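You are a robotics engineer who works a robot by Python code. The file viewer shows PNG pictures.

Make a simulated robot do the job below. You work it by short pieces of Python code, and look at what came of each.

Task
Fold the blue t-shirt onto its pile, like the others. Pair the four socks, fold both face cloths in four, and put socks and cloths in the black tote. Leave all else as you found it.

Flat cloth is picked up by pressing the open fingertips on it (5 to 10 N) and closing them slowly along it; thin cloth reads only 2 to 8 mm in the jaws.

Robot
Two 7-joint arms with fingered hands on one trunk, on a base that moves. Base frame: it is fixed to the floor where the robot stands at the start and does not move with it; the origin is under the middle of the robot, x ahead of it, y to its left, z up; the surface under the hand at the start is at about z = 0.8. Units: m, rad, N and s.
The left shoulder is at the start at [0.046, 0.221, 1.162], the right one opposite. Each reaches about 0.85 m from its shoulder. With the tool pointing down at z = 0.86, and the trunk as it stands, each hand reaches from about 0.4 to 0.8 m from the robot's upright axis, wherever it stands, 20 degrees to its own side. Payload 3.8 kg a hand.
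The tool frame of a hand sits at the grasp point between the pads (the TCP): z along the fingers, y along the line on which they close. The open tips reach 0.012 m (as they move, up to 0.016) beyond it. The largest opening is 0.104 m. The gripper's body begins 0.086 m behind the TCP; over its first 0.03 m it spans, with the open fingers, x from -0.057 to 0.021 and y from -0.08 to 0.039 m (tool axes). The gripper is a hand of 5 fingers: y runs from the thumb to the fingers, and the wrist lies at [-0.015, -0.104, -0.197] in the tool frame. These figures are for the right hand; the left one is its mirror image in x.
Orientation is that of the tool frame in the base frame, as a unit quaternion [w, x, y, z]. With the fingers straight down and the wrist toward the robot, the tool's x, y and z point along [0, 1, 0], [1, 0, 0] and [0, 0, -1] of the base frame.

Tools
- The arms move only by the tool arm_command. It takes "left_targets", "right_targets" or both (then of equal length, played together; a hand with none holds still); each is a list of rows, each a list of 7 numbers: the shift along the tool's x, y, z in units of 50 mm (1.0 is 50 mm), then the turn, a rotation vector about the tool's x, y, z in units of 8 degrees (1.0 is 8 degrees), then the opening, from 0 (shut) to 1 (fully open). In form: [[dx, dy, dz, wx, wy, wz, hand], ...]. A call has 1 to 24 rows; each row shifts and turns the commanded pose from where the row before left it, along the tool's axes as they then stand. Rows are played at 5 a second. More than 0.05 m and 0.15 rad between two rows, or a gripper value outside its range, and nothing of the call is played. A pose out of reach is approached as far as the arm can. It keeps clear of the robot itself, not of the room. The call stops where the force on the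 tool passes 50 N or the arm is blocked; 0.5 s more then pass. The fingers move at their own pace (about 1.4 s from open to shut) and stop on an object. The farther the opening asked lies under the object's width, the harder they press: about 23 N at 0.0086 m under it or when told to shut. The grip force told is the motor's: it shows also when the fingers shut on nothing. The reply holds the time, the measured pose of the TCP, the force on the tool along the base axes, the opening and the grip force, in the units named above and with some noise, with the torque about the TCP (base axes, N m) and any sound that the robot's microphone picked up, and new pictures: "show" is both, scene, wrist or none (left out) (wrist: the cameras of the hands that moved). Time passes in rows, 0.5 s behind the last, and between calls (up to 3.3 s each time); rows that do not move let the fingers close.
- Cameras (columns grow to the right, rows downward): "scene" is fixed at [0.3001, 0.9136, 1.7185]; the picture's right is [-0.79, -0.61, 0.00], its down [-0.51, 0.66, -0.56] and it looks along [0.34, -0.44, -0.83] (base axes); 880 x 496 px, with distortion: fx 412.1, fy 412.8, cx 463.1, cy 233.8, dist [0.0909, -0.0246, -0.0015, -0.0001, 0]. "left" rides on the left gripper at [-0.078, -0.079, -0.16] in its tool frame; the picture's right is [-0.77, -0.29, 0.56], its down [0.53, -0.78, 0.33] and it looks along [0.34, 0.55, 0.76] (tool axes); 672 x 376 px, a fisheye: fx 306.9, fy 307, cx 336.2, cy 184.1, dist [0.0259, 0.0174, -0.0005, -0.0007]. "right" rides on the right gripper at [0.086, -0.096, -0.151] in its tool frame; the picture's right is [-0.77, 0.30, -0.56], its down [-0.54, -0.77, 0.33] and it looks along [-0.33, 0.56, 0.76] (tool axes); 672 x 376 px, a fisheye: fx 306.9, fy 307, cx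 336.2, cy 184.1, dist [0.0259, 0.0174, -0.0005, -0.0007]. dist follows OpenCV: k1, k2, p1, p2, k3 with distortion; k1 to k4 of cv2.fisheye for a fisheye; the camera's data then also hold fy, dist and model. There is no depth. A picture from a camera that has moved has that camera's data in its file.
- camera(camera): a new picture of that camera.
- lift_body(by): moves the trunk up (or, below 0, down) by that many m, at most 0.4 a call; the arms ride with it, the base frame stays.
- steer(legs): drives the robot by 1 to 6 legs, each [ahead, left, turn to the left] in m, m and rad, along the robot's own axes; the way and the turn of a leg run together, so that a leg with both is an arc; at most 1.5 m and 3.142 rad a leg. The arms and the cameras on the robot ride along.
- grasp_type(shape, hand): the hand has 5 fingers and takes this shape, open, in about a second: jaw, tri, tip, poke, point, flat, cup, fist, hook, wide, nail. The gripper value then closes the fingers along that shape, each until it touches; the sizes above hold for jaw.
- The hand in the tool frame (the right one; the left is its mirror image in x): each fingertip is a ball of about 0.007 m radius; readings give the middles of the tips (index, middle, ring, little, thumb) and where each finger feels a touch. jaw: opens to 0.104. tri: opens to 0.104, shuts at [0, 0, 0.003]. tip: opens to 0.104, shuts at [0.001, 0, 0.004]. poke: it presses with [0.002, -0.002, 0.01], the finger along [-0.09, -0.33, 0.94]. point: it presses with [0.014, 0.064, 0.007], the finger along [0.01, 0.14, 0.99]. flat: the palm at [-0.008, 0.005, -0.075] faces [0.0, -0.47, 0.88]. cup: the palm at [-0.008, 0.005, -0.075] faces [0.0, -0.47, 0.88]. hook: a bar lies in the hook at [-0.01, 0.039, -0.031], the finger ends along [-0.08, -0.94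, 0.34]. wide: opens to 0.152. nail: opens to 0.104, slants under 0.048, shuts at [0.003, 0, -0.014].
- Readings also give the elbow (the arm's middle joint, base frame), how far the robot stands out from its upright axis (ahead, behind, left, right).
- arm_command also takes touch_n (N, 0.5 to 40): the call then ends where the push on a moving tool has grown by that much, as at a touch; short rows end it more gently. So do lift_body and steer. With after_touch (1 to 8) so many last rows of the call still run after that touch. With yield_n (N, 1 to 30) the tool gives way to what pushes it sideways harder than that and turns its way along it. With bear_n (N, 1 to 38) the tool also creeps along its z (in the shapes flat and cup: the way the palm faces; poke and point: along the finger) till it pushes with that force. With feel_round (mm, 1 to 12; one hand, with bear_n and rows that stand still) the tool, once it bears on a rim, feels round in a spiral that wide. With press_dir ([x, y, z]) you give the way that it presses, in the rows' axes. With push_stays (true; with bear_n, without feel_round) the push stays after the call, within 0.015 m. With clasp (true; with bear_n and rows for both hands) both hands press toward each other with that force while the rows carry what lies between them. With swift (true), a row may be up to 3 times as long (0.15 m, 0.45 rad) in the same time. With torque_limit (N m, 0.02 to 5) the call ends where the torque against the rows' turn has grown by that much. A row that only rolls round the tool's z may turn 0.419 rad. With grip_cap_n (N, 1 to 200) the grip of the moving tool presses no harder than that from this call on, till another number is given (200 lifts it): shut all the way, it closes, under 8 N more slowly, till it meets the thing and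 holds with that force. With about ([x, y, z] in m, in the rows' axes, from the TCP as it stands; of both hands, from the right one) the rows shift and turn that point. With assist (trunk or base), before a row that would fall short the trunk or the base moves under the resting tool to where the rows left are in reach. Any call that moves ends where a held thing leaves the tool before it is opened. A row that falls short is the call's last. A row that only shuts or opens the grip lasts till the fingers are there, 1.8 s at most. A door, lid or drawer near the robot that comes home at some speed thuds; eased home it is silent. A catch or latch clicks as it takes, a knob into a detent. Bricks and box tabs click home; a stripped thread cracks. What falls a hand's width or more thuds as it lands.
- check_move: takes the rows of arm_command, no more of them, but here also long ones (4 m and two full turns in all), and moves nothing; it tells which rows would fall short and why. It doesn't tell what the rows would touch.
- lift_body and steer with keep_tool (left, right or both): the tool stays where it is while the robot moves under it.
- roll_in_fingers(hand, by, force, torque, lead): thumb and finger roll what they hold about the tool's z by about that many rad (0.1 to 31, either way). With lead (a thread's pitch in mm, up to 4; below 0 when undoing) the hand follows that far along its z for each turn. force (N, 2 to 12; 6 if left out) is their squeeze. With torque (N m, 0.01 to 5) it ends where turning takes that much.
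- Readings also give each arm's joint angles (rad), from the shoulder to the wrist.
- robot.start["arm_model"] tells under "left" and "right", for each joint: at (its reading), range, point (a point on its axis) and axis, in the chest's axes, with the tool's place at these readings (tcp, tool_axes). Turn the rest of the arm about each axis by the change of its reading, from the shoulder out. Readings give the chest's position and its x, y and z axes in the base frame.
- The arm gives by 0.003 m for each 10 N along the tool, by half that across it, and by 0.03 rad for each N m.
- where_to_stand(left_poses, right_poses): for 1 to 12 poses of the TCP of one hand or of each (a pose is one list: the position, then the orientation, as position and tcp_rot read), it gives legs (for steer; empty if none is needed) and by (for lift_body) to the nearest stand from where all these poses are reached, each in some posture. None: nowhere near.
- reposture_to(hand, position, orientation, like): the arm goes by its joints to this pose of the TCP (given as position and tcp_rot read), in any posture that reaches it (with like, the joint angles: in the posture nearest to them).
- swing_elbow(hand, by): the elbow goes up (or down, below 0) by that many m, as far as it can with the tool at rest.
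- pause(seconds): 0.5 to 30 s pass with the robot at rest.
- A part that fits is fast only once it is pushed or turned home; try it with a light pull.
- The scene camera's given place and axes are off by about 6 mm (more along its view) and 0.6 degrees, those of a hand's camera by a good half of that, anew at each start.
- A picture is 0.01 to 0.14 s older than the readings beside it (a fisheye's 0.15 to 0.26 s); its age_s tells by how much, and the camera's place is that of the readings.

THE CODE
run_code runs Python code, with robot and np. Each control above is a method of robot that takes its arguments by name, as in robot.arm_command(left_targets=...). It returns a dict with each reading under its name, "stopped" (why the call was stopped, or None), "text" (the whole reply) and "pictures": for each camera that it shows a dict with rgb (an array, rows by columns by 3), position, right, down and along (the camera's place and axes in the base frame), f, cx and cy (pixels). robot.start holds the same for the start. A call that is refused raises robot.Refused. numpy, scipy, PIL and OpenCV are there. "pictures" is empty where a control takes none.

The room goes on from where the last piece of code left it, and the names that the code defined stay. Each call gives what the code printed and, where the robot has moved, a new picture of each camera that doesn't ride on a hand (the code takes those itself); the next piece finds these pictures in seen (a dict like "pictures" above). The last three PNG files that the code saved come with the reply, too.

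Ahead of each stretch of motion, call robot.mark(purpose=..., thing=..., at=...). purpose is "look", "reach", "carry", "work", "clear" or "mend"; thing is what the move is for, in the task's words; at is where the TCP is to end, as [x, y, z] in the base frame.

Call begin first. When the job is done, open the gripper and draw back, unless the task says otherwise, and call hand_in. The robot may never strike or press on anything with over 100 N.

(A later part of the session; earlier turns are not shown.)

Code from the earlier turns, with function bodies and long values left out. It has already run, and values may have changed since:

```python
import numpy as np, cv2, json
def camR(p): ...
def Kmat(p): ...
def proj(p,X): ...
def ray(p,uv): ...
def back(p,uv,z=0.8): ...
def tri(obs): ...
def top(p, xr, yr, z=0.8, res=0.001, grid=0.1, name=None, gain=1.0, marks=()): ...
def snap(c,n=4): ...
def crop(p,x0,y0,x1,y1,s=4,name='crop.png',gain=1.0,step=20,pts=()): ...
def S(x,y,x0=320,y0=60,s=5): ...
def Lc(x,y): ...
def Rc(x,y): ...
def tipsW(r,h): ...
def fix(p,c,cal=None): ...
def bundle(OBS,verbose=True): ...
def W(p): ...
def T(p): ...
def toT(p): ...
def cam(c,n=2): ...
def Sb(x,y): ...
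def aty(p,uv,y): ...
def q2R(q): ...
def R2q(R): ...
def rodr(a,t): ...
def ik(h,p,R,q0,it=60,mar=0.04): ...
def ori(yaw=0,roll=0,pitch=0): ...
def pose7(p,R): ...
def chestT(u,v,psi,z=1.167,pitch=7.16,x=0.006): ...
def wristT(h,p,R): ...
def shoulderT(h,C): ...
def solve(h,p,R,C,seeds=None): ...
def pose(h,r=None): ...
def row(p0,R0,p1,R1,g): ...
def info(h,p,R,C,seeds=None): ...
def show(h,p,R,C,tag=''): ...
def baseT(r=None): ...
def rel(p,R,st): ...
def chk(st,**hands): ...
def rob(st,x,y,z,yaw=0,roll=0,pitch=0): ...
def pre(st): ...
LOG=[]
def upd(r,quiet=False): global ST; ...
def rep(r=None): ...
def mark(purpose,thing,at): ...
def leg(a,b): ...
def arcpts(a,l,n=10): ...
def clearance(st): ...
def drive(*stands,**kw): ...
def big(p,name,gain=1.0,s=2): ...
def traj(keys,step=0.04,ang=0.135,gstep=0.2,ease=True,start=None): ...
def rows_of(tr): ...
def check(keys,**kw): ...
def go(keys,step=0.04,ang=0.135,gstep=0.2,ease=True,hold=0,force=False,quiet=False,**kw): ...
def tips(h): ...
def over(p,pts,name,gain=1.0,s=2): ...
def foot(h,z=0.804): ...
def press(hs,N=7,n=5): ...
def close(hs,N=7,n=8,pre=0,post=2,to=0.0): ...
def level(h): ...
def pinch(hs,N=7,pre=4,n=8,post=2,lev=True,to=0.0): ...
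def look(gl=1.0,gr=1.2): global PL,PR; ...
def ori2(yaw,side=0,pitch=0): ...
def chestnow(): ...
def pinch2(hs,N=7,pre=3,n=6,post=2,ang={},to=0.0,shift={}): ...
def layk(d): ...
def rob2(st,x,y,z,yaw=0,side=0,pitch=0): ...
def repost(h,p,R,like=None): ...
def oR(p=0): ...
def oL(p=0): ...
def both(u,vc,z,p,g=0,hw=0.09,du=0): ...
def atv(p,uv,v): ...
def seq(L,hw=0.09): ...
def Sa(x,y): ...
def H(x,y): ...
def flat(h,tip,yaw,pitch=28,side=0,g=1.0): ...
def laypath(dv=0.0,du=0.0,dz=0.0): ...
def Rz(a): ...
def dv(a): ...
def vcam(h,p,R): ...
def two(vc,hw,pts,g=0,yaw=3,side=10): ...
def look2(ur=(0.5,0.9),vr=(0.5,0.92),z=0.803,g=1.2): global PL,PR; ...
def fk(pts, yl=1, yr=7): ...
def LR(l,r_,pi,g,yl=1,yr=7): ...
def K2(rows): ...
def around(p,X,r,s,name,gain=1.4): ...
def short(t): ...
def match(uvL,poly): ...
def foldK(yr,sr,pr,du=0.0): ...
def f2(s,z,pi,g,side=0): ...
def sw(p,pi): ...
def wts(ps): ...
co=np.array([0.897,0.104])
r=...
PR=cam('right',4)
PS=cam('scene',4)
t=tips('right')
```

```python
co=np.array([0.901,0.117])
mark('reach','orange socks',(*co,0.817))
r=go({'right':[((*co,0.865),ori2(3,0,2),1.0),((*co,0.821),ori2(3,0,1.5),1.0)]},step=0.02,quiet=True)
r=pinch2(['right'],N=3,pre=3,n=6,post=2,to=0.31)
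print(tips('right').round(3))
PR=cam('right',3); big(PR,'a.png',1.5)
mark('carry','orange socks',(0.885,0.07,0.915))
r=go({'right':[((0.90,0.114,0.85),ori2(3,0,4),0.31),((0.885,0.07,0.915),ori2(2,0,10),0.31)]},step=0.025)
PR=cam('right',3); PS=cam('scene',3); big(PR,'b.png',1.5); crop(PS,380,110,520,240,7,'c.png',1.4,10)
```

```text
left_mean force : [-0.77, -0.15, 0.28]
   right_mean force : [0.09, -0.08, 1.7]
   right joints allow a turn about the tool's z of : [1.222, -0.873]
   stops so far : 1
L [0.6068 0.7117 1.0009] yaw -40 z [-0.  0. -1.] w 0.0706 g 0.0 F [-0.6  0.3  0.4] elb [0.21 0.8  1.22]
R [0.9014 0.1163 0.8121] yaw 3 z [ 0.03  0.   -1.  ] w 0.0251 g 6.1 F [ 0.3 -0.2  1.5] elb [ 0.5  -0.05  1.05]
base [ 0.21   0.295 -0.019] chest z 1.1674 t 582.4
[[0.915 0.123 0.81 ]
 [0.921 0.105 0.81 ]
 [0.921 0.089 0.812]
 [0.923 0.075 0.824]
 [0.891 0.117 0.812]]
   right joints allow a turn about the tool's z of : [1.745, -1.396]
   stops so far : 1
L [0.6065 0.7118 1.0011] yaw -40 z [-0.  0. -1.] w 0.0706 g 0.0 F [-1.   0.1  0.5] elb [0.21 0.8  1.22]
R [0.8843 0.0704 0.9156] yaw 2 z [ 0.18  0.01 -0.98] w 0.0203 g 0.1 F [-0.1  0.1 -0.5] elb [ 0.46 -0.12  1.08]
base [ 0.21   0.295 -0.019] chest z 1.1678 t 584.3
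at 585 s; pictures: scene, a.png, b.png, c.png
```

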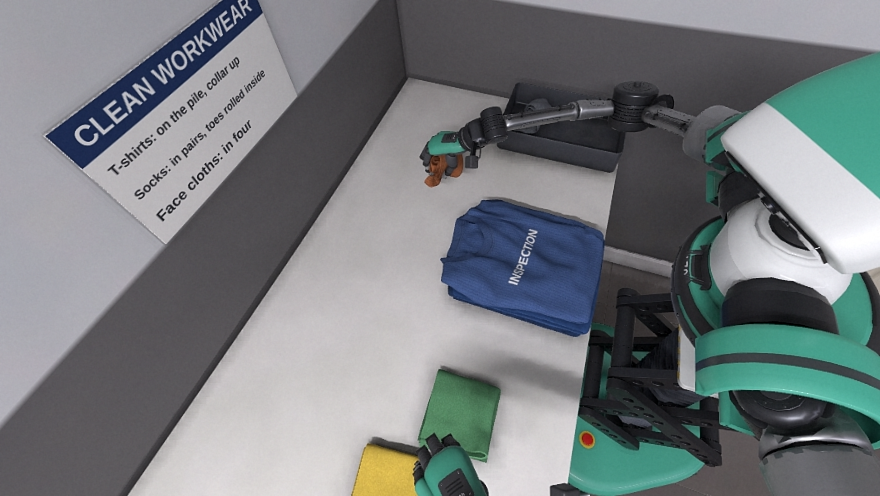

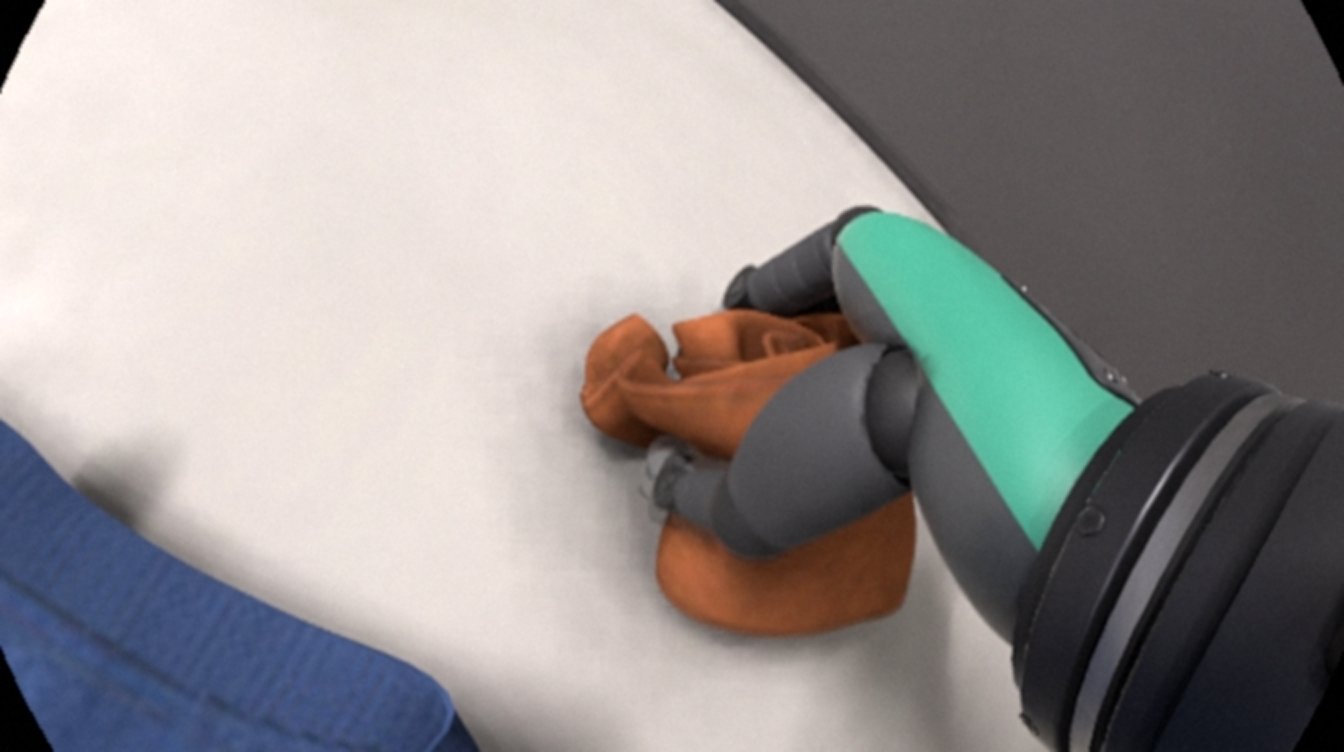

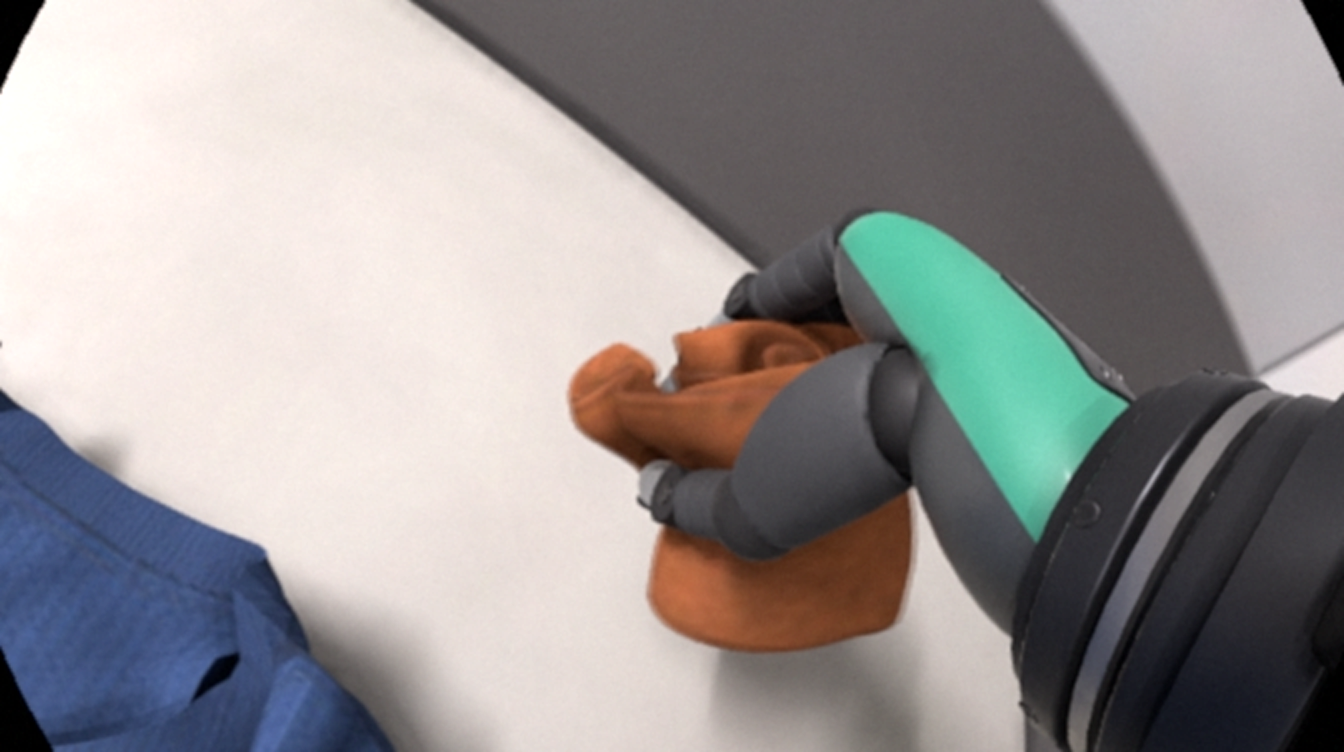

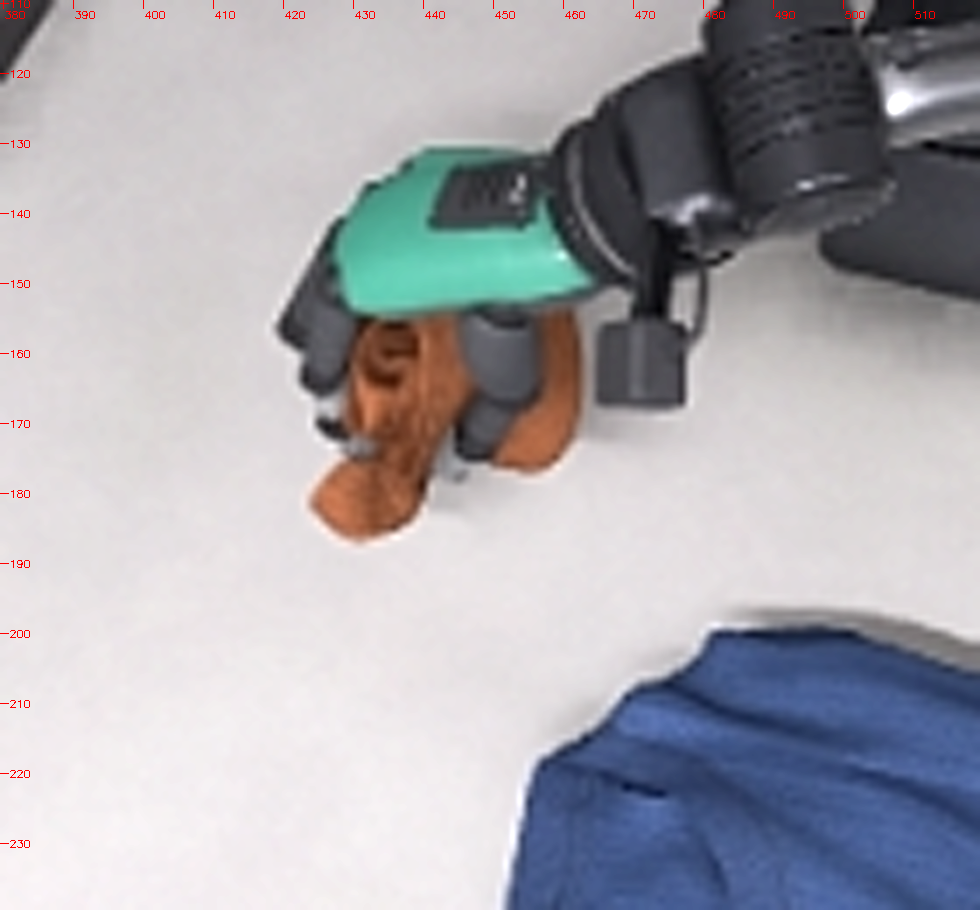

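```python
mark('carry','orange socks',(0.67,-0.229,0.826))
r=go({'right':[((0.83,-0.03,0.948),ori2(-2,0,10),0.28),((0.72,-0.18,0.95),ori2(-7,0,8),0.28),((0.675,-0.228,0.915),ori2(-8,0,5),0.28),((0.67,-0.23,0.88),ori2(-8,0,3),0.28)]},step=0.035,hold=1)
PR=cam('right',4); PS=cam('scene',4); big(PR,'a.png',1.6); crop(PS,470,20,660,190,5,'b.png',1.8,10)
```

```text
right joints allow a turn about the tool's z of : [2.967, 0.0]
   stops so far : 1
L [0.6064 0.7117 1.0011] yaw -40 z [-0.  0. -1.] w 0.0706 g 0.1 F [-0.9  0.4  0.1] elb [0.21 0.8  1.22]
R [ 0.6692 -0.2304  0.8801] yaw -8 z [ 0.05 -0.01 -1.  ] w 0.0302 g 0.1 F [-0.4 -0.1  0. ] elb [ 0.24 -0.22  1.18]
base [ 0.21   0.295 -0.019] chest z 1.1672 t 587.9
at 588 s; pictures: scene, a.png, b.png
```

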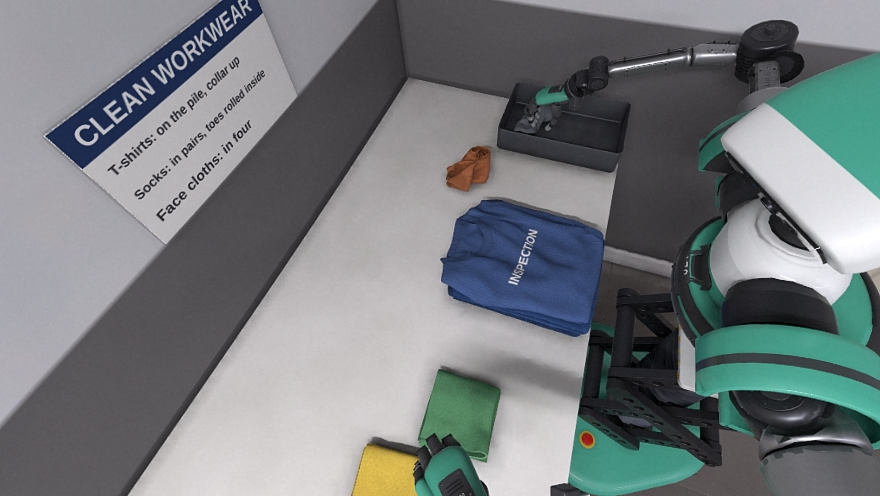

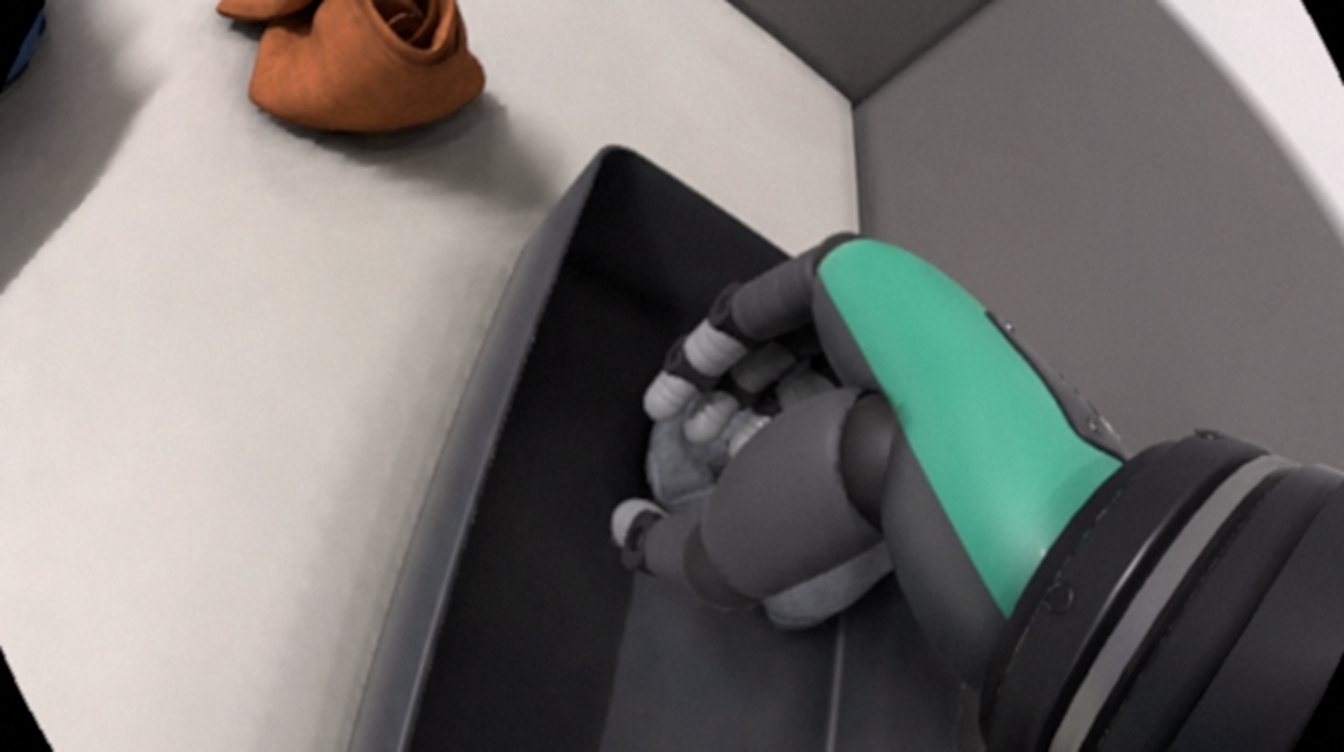

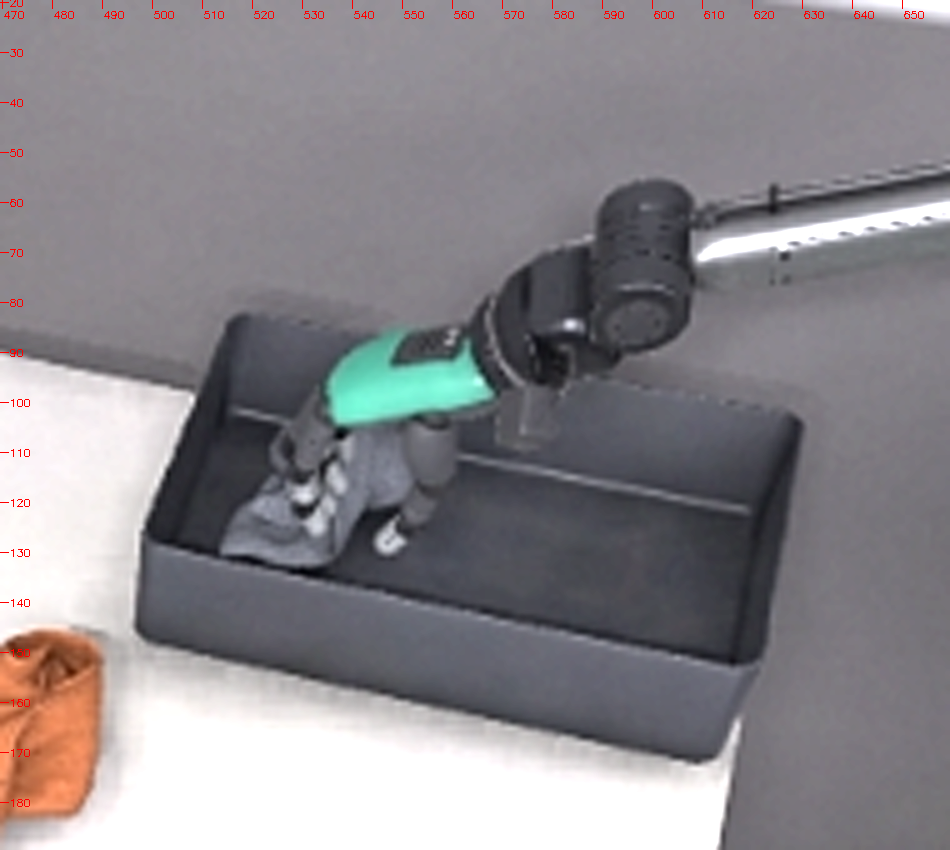

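```python
PS=cam('scene',8); crop(PS,430,130,510,205,12,'a.png',1.3,10); top(PS,(0.72,0.94),(-0.16,0.12),0.815,0.0004,0.02,'b.png',1.3)
print([ (k,v) for k,v in LOG[-1].items() if 'sound' in k or 'heard' in k]); print(LOG[-1]['text'][-400:])
PRo1=PR; crop(PR,90,0,260,90,6,'c.png',1.6,10)
```

```text
[]
.784, 1.36, -0.555, 0.365]
right_elbow: [0.3039, -0.1249, 1.1831]
right joints allow a turn about the tool's z of: [2.967, 0.0]
trunk travel left (down, up): [-0.24, 0.217]
robot x, y, heading: [0.0993, 0.3483, 0.34]
stands out: [0.52, 0.38, 0.57, 0.59]
chest position: [0.1036, 0.3492, 1.1672]
chest axes: [[0.9354, 0.3311, -0.1242], [-0.3337, 0.9427, 0.0], [0.1171, 0.0415, 0.9923]]
stops so far: 1
at 588 s; pictures: a.png, b.png, c.png
```

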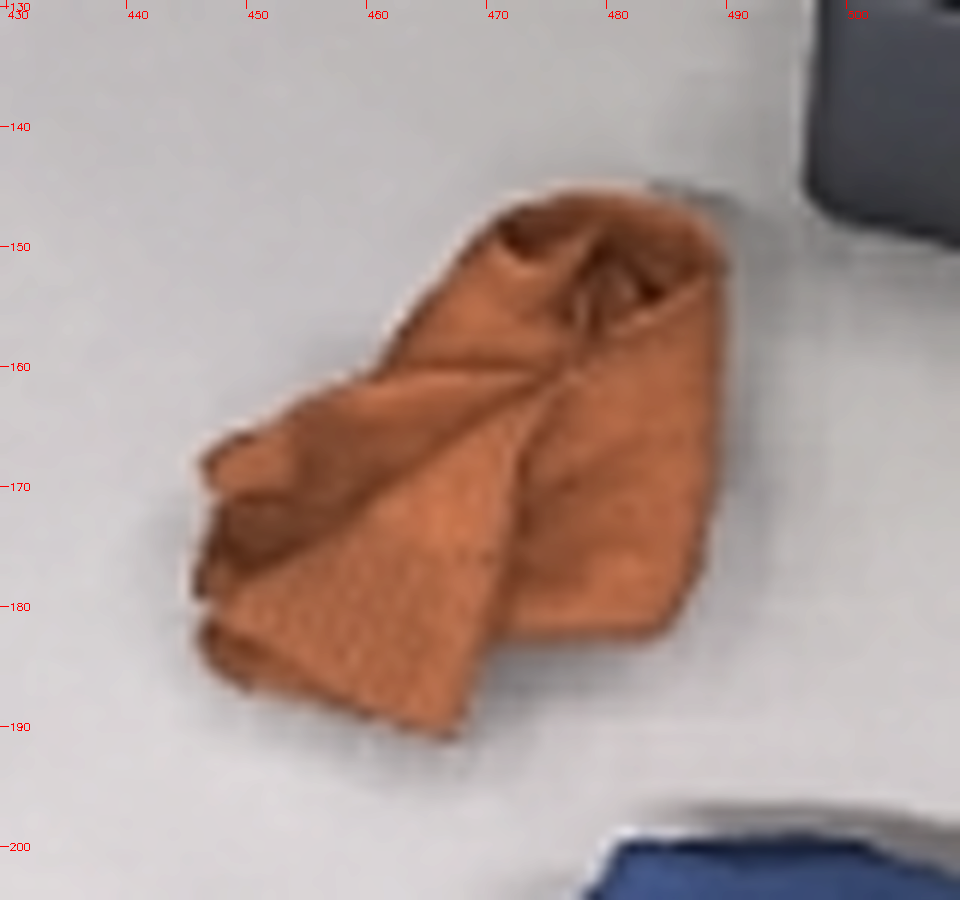

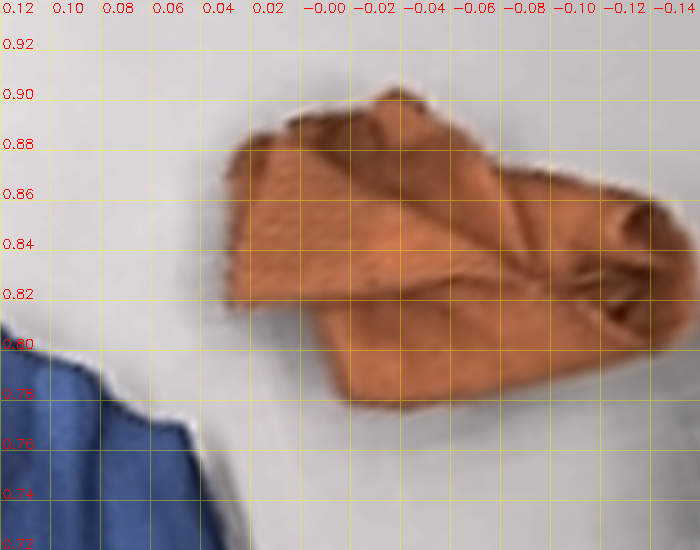

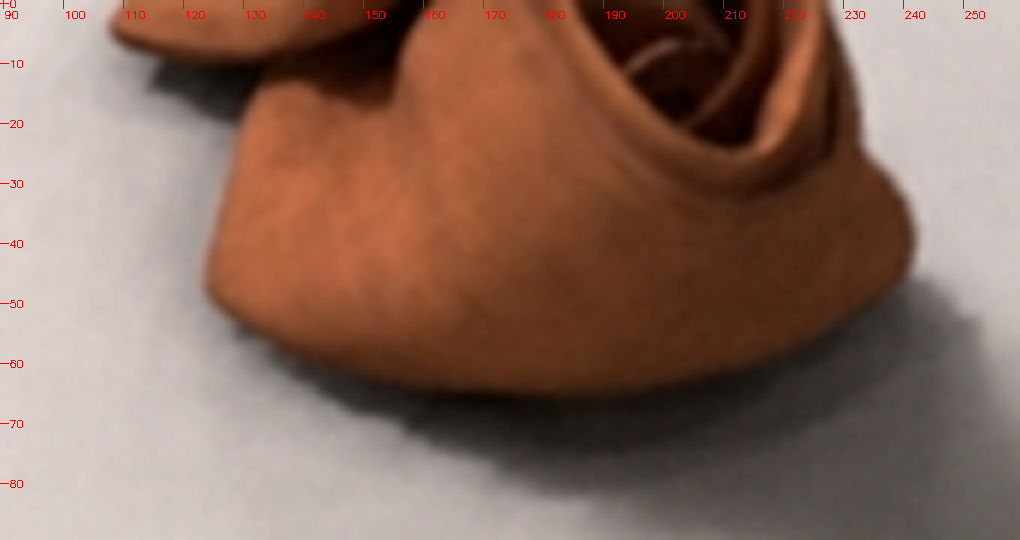

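```python
mark('mend','orange socks',(0.80,-0.14,0.94))
r=go({'right':[((0.69,-0.225,0.925),ori2(-7,0,2),0.5),((0.80,-0.14,0.945),ori2(-5,0,0),0.9)]},hold=1)
PRo2=cam('right',6); PS=cam('scene',6)
around(PRo2,(0.835,-0.03,0.82),100,5,'a.png',1.5); crop(PS,430,130,510,205,12,'b.png',1.3,10)
top(PRo2,(0.74,0.94),(-0.14,0.10),0.82,0.0003,0.02,'c.png',1.5)
```

```text
right joints allow a turn about the tool's z of : [2.094, -1.396]
   stops so far : 1
L [0.6063 0.7116 1.0012] yaw -40 z [-0.  0. -1.] w 0.0706 g 0.1 F [-0.8  0.3  0.2] elb [0.21 0.8  1.22]
R [ 0.7998 -0.1402  0.945 ] yaw -5 z [ 0.  0. -1.] w 0.0926 g 0.0 F [-0.2  0.2  0. ] elb [ 0.37 -0.19  1.12]
base [ 0.21   0.295 -0.019] chest z 1.167 t 589.8
at 590 s; pictures: scene, a.png, b.png, c.png
```

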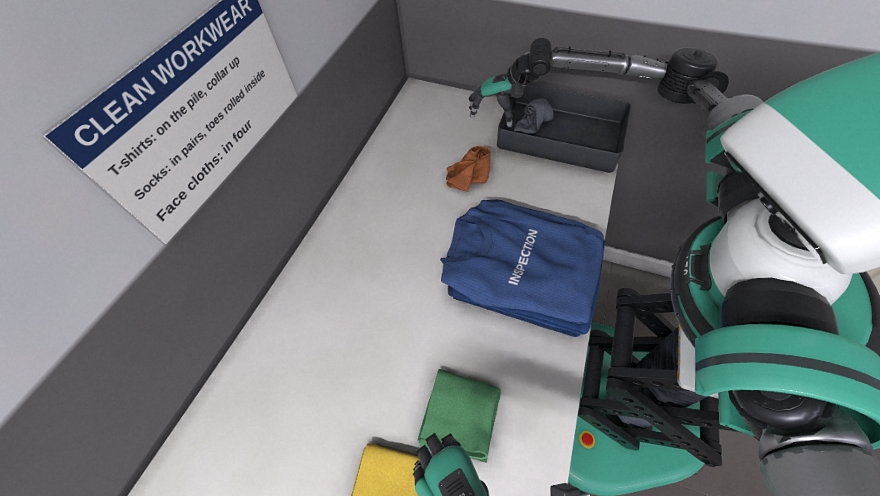

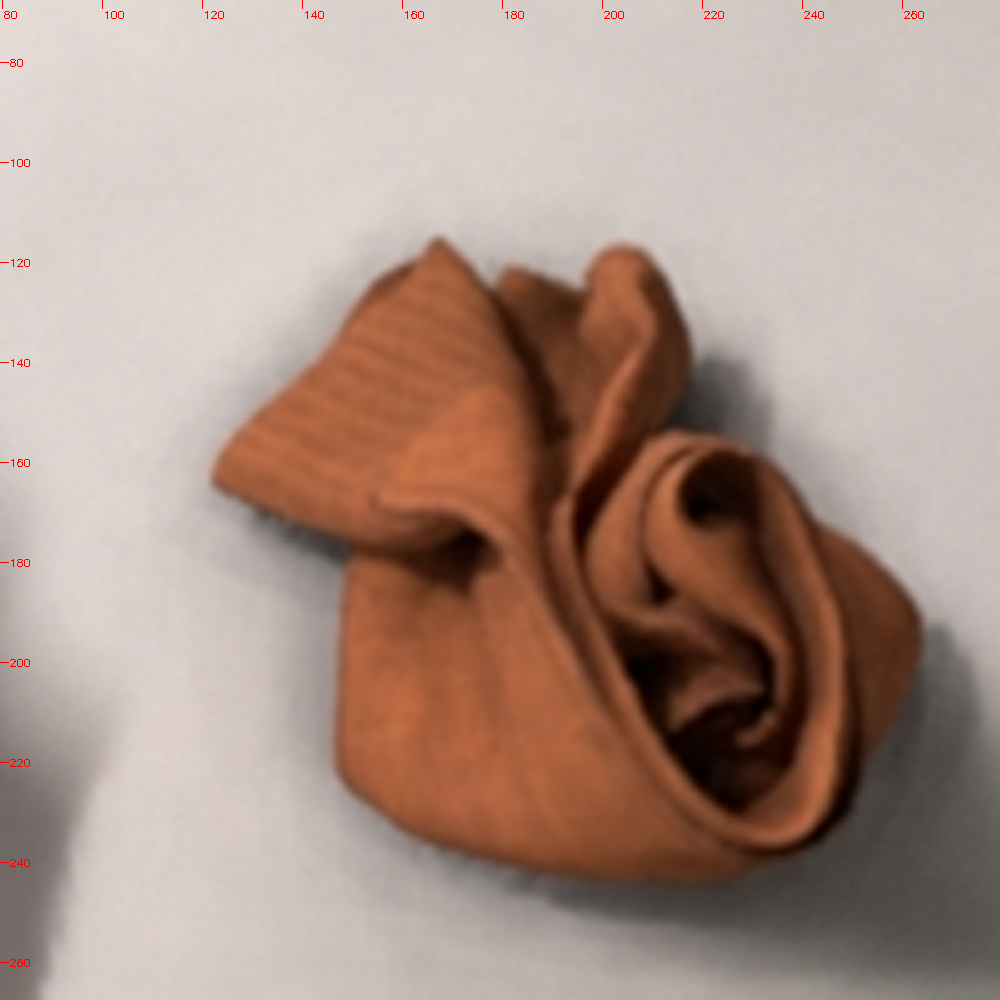

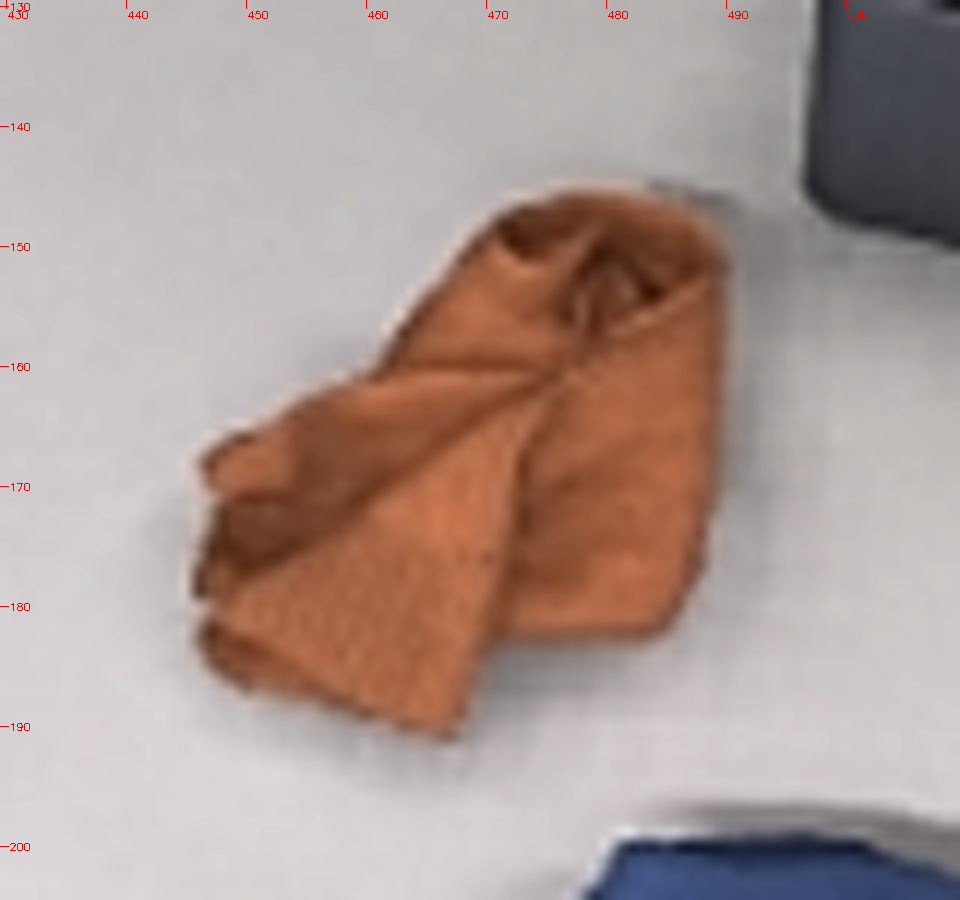

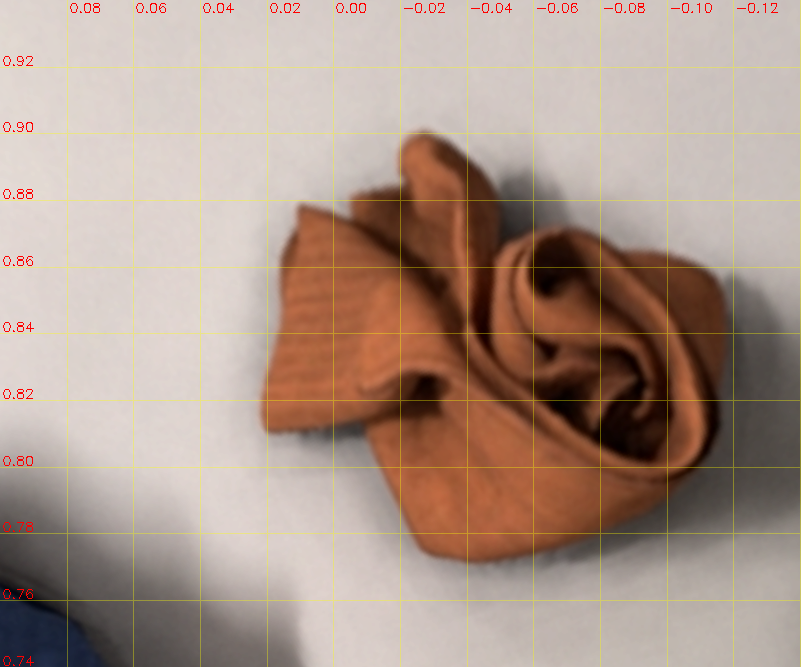

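```python
for nm,a,b in [('rim near',(489,150),(235,237)),('rim far',(470,148),(218,157)),('base near-left',(484.5,182),(147,220)),('outer cuff near',(467,191),(122,163)),('outer cuff far',(447,181),(167,115)),('inner cuff far',(446,168),(204,117)),('cuff fold',(473,164),(175,170))]:
    X,e=tri([(PS,a),(PRo2,b)]); print(nm,X.round(3),np.round(e,1))
print(tri([(PRo1,(242,40)),(PRo2,(263,195))]))
cs=np.array([0.818,-0.06,0.835])
K={'right':[((0.815,-0.105,0.915),ori2(0,18,0),1.0),(cs,ori2(0,25,0),1.0),(cs+[0,0,0.07],ori2(0,15,3),0.2),((0.78,-0.15,0.975),ori2(-3,-15,8),0.2),((0.725,-0.25,0.93),ori2(-5,-40,12),0.2),((0.67,-0.255,0.845),ori2(-5,-42,2),0.2),((0.67,-0.21,0.92),ori2(-5,-35,0),0.9)]}
print(check(K))
```

```text
rim near [ 0.789 -0.097  0.865] [0.9 3.4]
rim far [ 0.833 -0.057  0.894] [2.  7.4]
base near-left [ 0.78  -0.024  0.809] [0.4 1.3]
outer cuff near [0.818 0.024 0.808] [0.8 2.4]
outer cuff far [0.884 0.011 0.815] [0.7 1.9]
inner cuff far [ 0.898 -0.025  0.827] [1.1 3.2]
cuff fold [ 0.817 -0.031  0.864] [1.1 4.1]
(array([ 0.85297769, -0.11577958,  0.8187656 ]), [0.01841761332437717, 0.018714345815869896])
(24, 'every row is in reach')
at 590 s; pictures: scene
```

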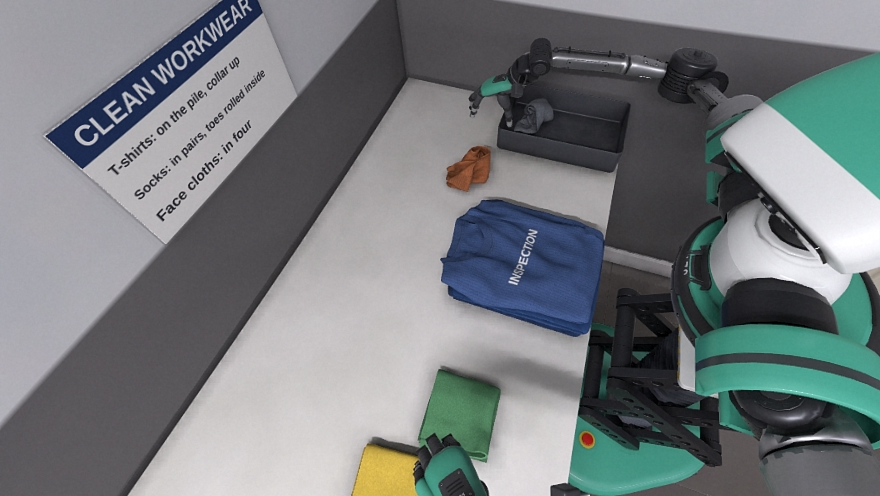

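```python
cs=np.array([0.82,-0.064,0.838]); Rs=ori2(-25,24,0); zs=Rs.apply([0,0,1.])
mark('mend','orange socks',cs)
r=go({'right':[(cs-zs*0.075,ori2(-22,20,0),1.0),(cs-zs*0.035,Rs,1.0),(cs,Rs,1.0)]},step=0.025,hold=1)
print(tips('right').round(3))
PR=cam('right',3); PS=cam('scene',3); big(PR,'a.png',1.5); crop(PS,420,90,560,205,7,'b.png',1.4,10)
```

```text
right joints allow a turn about the tool's z of : [1.92, -0.175]
   stops so far : 1
L [0.6065 0.7117 1.0011] yaw -40 z [-0.  0. -1.] w 0.0706 g 0.0 F [-0.7  0.   0.1] elb [0.21 0.8  1.22]
R [ 0.82   -0.0643  0.8372] yaw -25 z [ 0.17  0.37 -0.91] w 0.1038 g 0.1 F [-0.1 -0.2 -0.2] elb [ 0.37 -0.18  1.08]
base [ 0.21   0.295 -0.019] chest z 1.167 t 591.9
[[ 0.875 -0.082  0.837]
 [ 0.87  -0.097  0.829]
 [ 0.863 -0.111  0.826]
 [ 0.852 -0.131  0.837]
 [ 0.766 -0.04   0.835]]
at 592 s; pictures: scene, a.png, b.png
```

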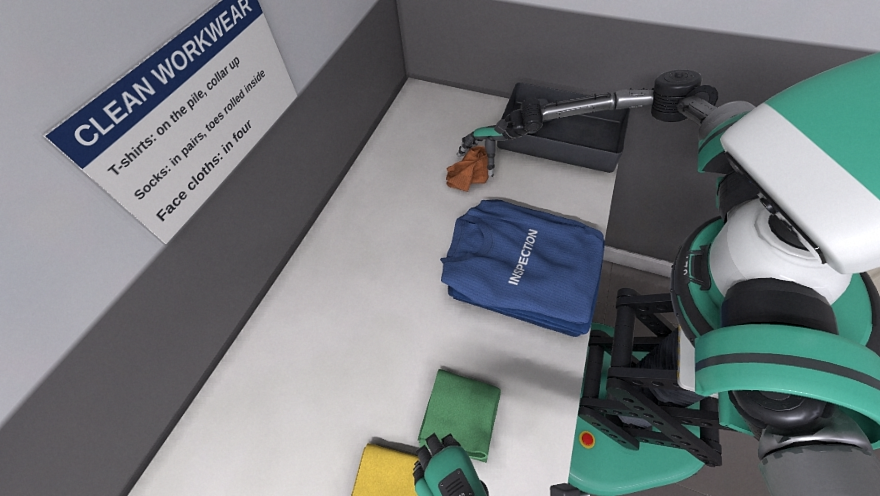

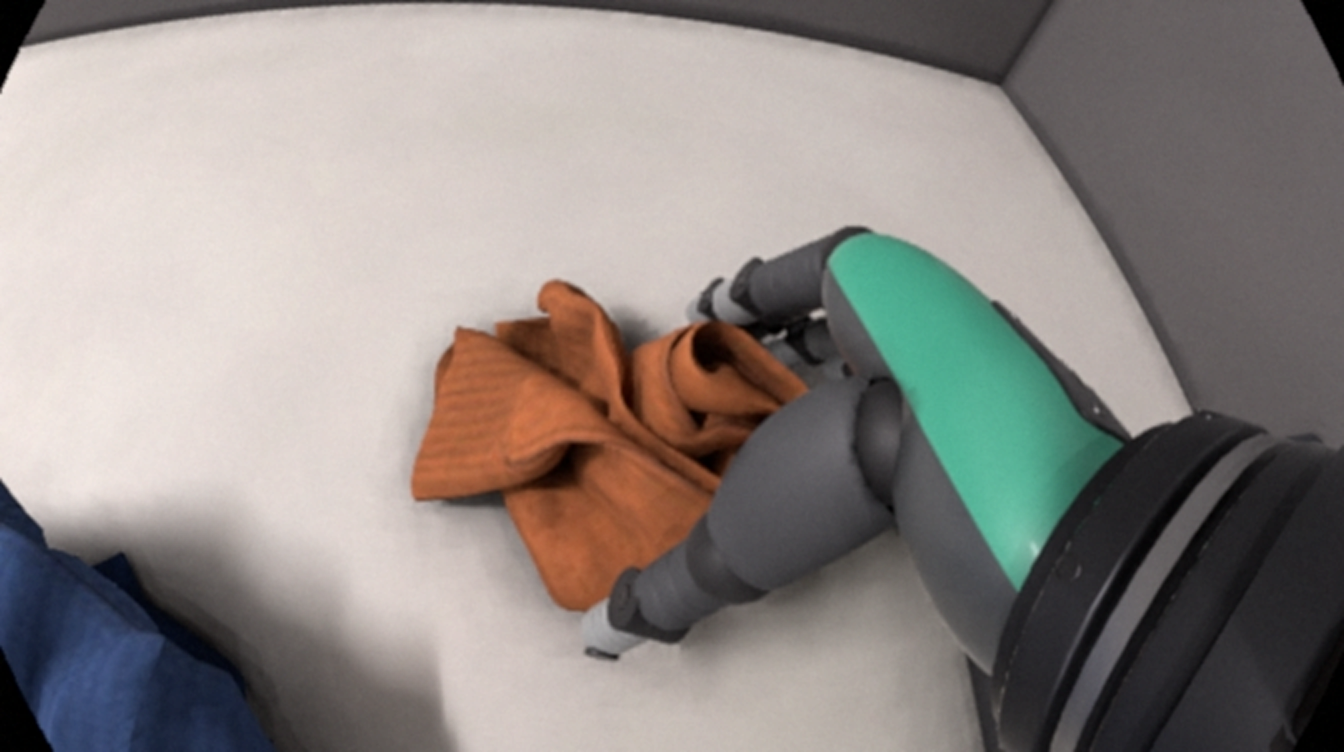

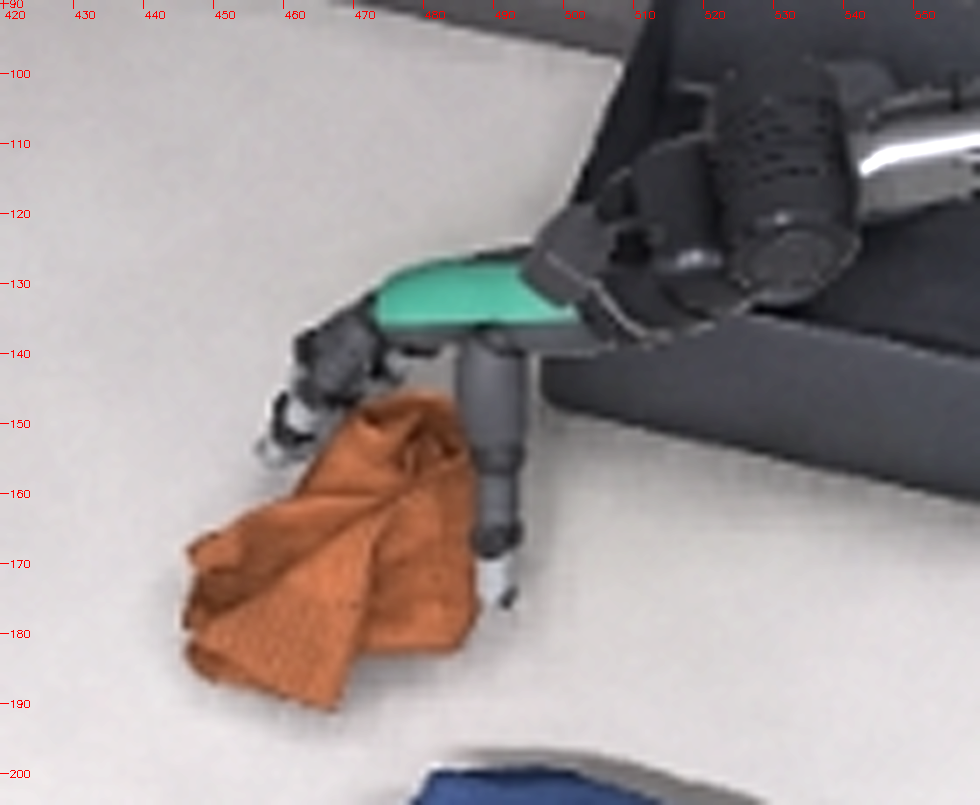

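```python
mark('mend','orange socks',cs)
r=go({'right':[(cs,Rs,0.16)]},gstep=0.14,hold=3,ease=False)
print(tips('right').round(3))
PR=cam('right',3); big(PR,'a.png',1.5)
mark('carry','orange socks',(0.80,-0.09,0.945))
r=go({'right':[(cs+[0,0.004,0.04],ori2(-22,15,2),0.16),((0.81,-0.07,0.92),ori2(-14,-12,6),0.16),((0.795,-0.095,0.95),ori2(-8,-32,8),0.16)]},step=0.03,hold=1)
print(tips('right').round(3))
PR=cam('right',3); PS=cam('scene',3); big(PR,'b.png',1.5); crop(PS,440,70,600,205,6,'c.png',1.4,10)
```

```text
left_mean force : [-0.63, 0.22, 0.31]
   right_mean force : [0.02, -0.21, -0.58]
   right joints allow a turn about the tool's z of : [1.92, -0.175]
   stops so far : 1
L [0.6065 0.7117 1.001 ] yaw -40 z [-0.  0. -1.] w 0.0706 g 0.0 F [-0.7  0.2  0.3] elb [0.21 0.8  1.22]
R [ 0.8204 -0.0641  0.8382] yaw -25 z [ 0.17  0.37 -0.91] w 0.0152 g 3.5 F [-0.3 -0.3 -0.7] elb [ 0.37 -0.18  1.08]
base [ 0.21   0.295 -0.019] chest z 1.167 t 595.4
[[ 0.834 -0.064  0.838]
 [ 0.829 -0.078  0.831]
 [ 0.819 -0.091  0.826]
 [ 0.812 -0.109  0.832]
 [ 0.81  -0.058  0.836]]
   right joints allow a turn about the tool's z of : [1.047, -2.443]
   stops so far : 1
L [0.6065 0.7117 1.001 ] yaw -40 z [-0.  0. -1.] w 0.0706 g 0.1 F [-0.5  0.2  0.6] elb [0.21 0.8  1.22]
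R [ 0.795  -0.0949  0.9504] yaw -8 z [ 0.05 -0.54 -0.84] w 0.0117 g 0.3 F [0.  0.3 0. ] elb [ 0.41 -0.17  1.11]
base [ 0.21   0.295 -0.019] chest z 1.1666 t 597.8
[[ 0.808 -0.094  0.946]
 [ 0.806 -0.108  0.955]
 [ 0.797 -0.119  0.964]
 [ 0.794 -0.125  0.984]
 [ 0.779 -0.095  0.945]]
at 598 s; pictures: scene, a.png, b.png, c.png
```

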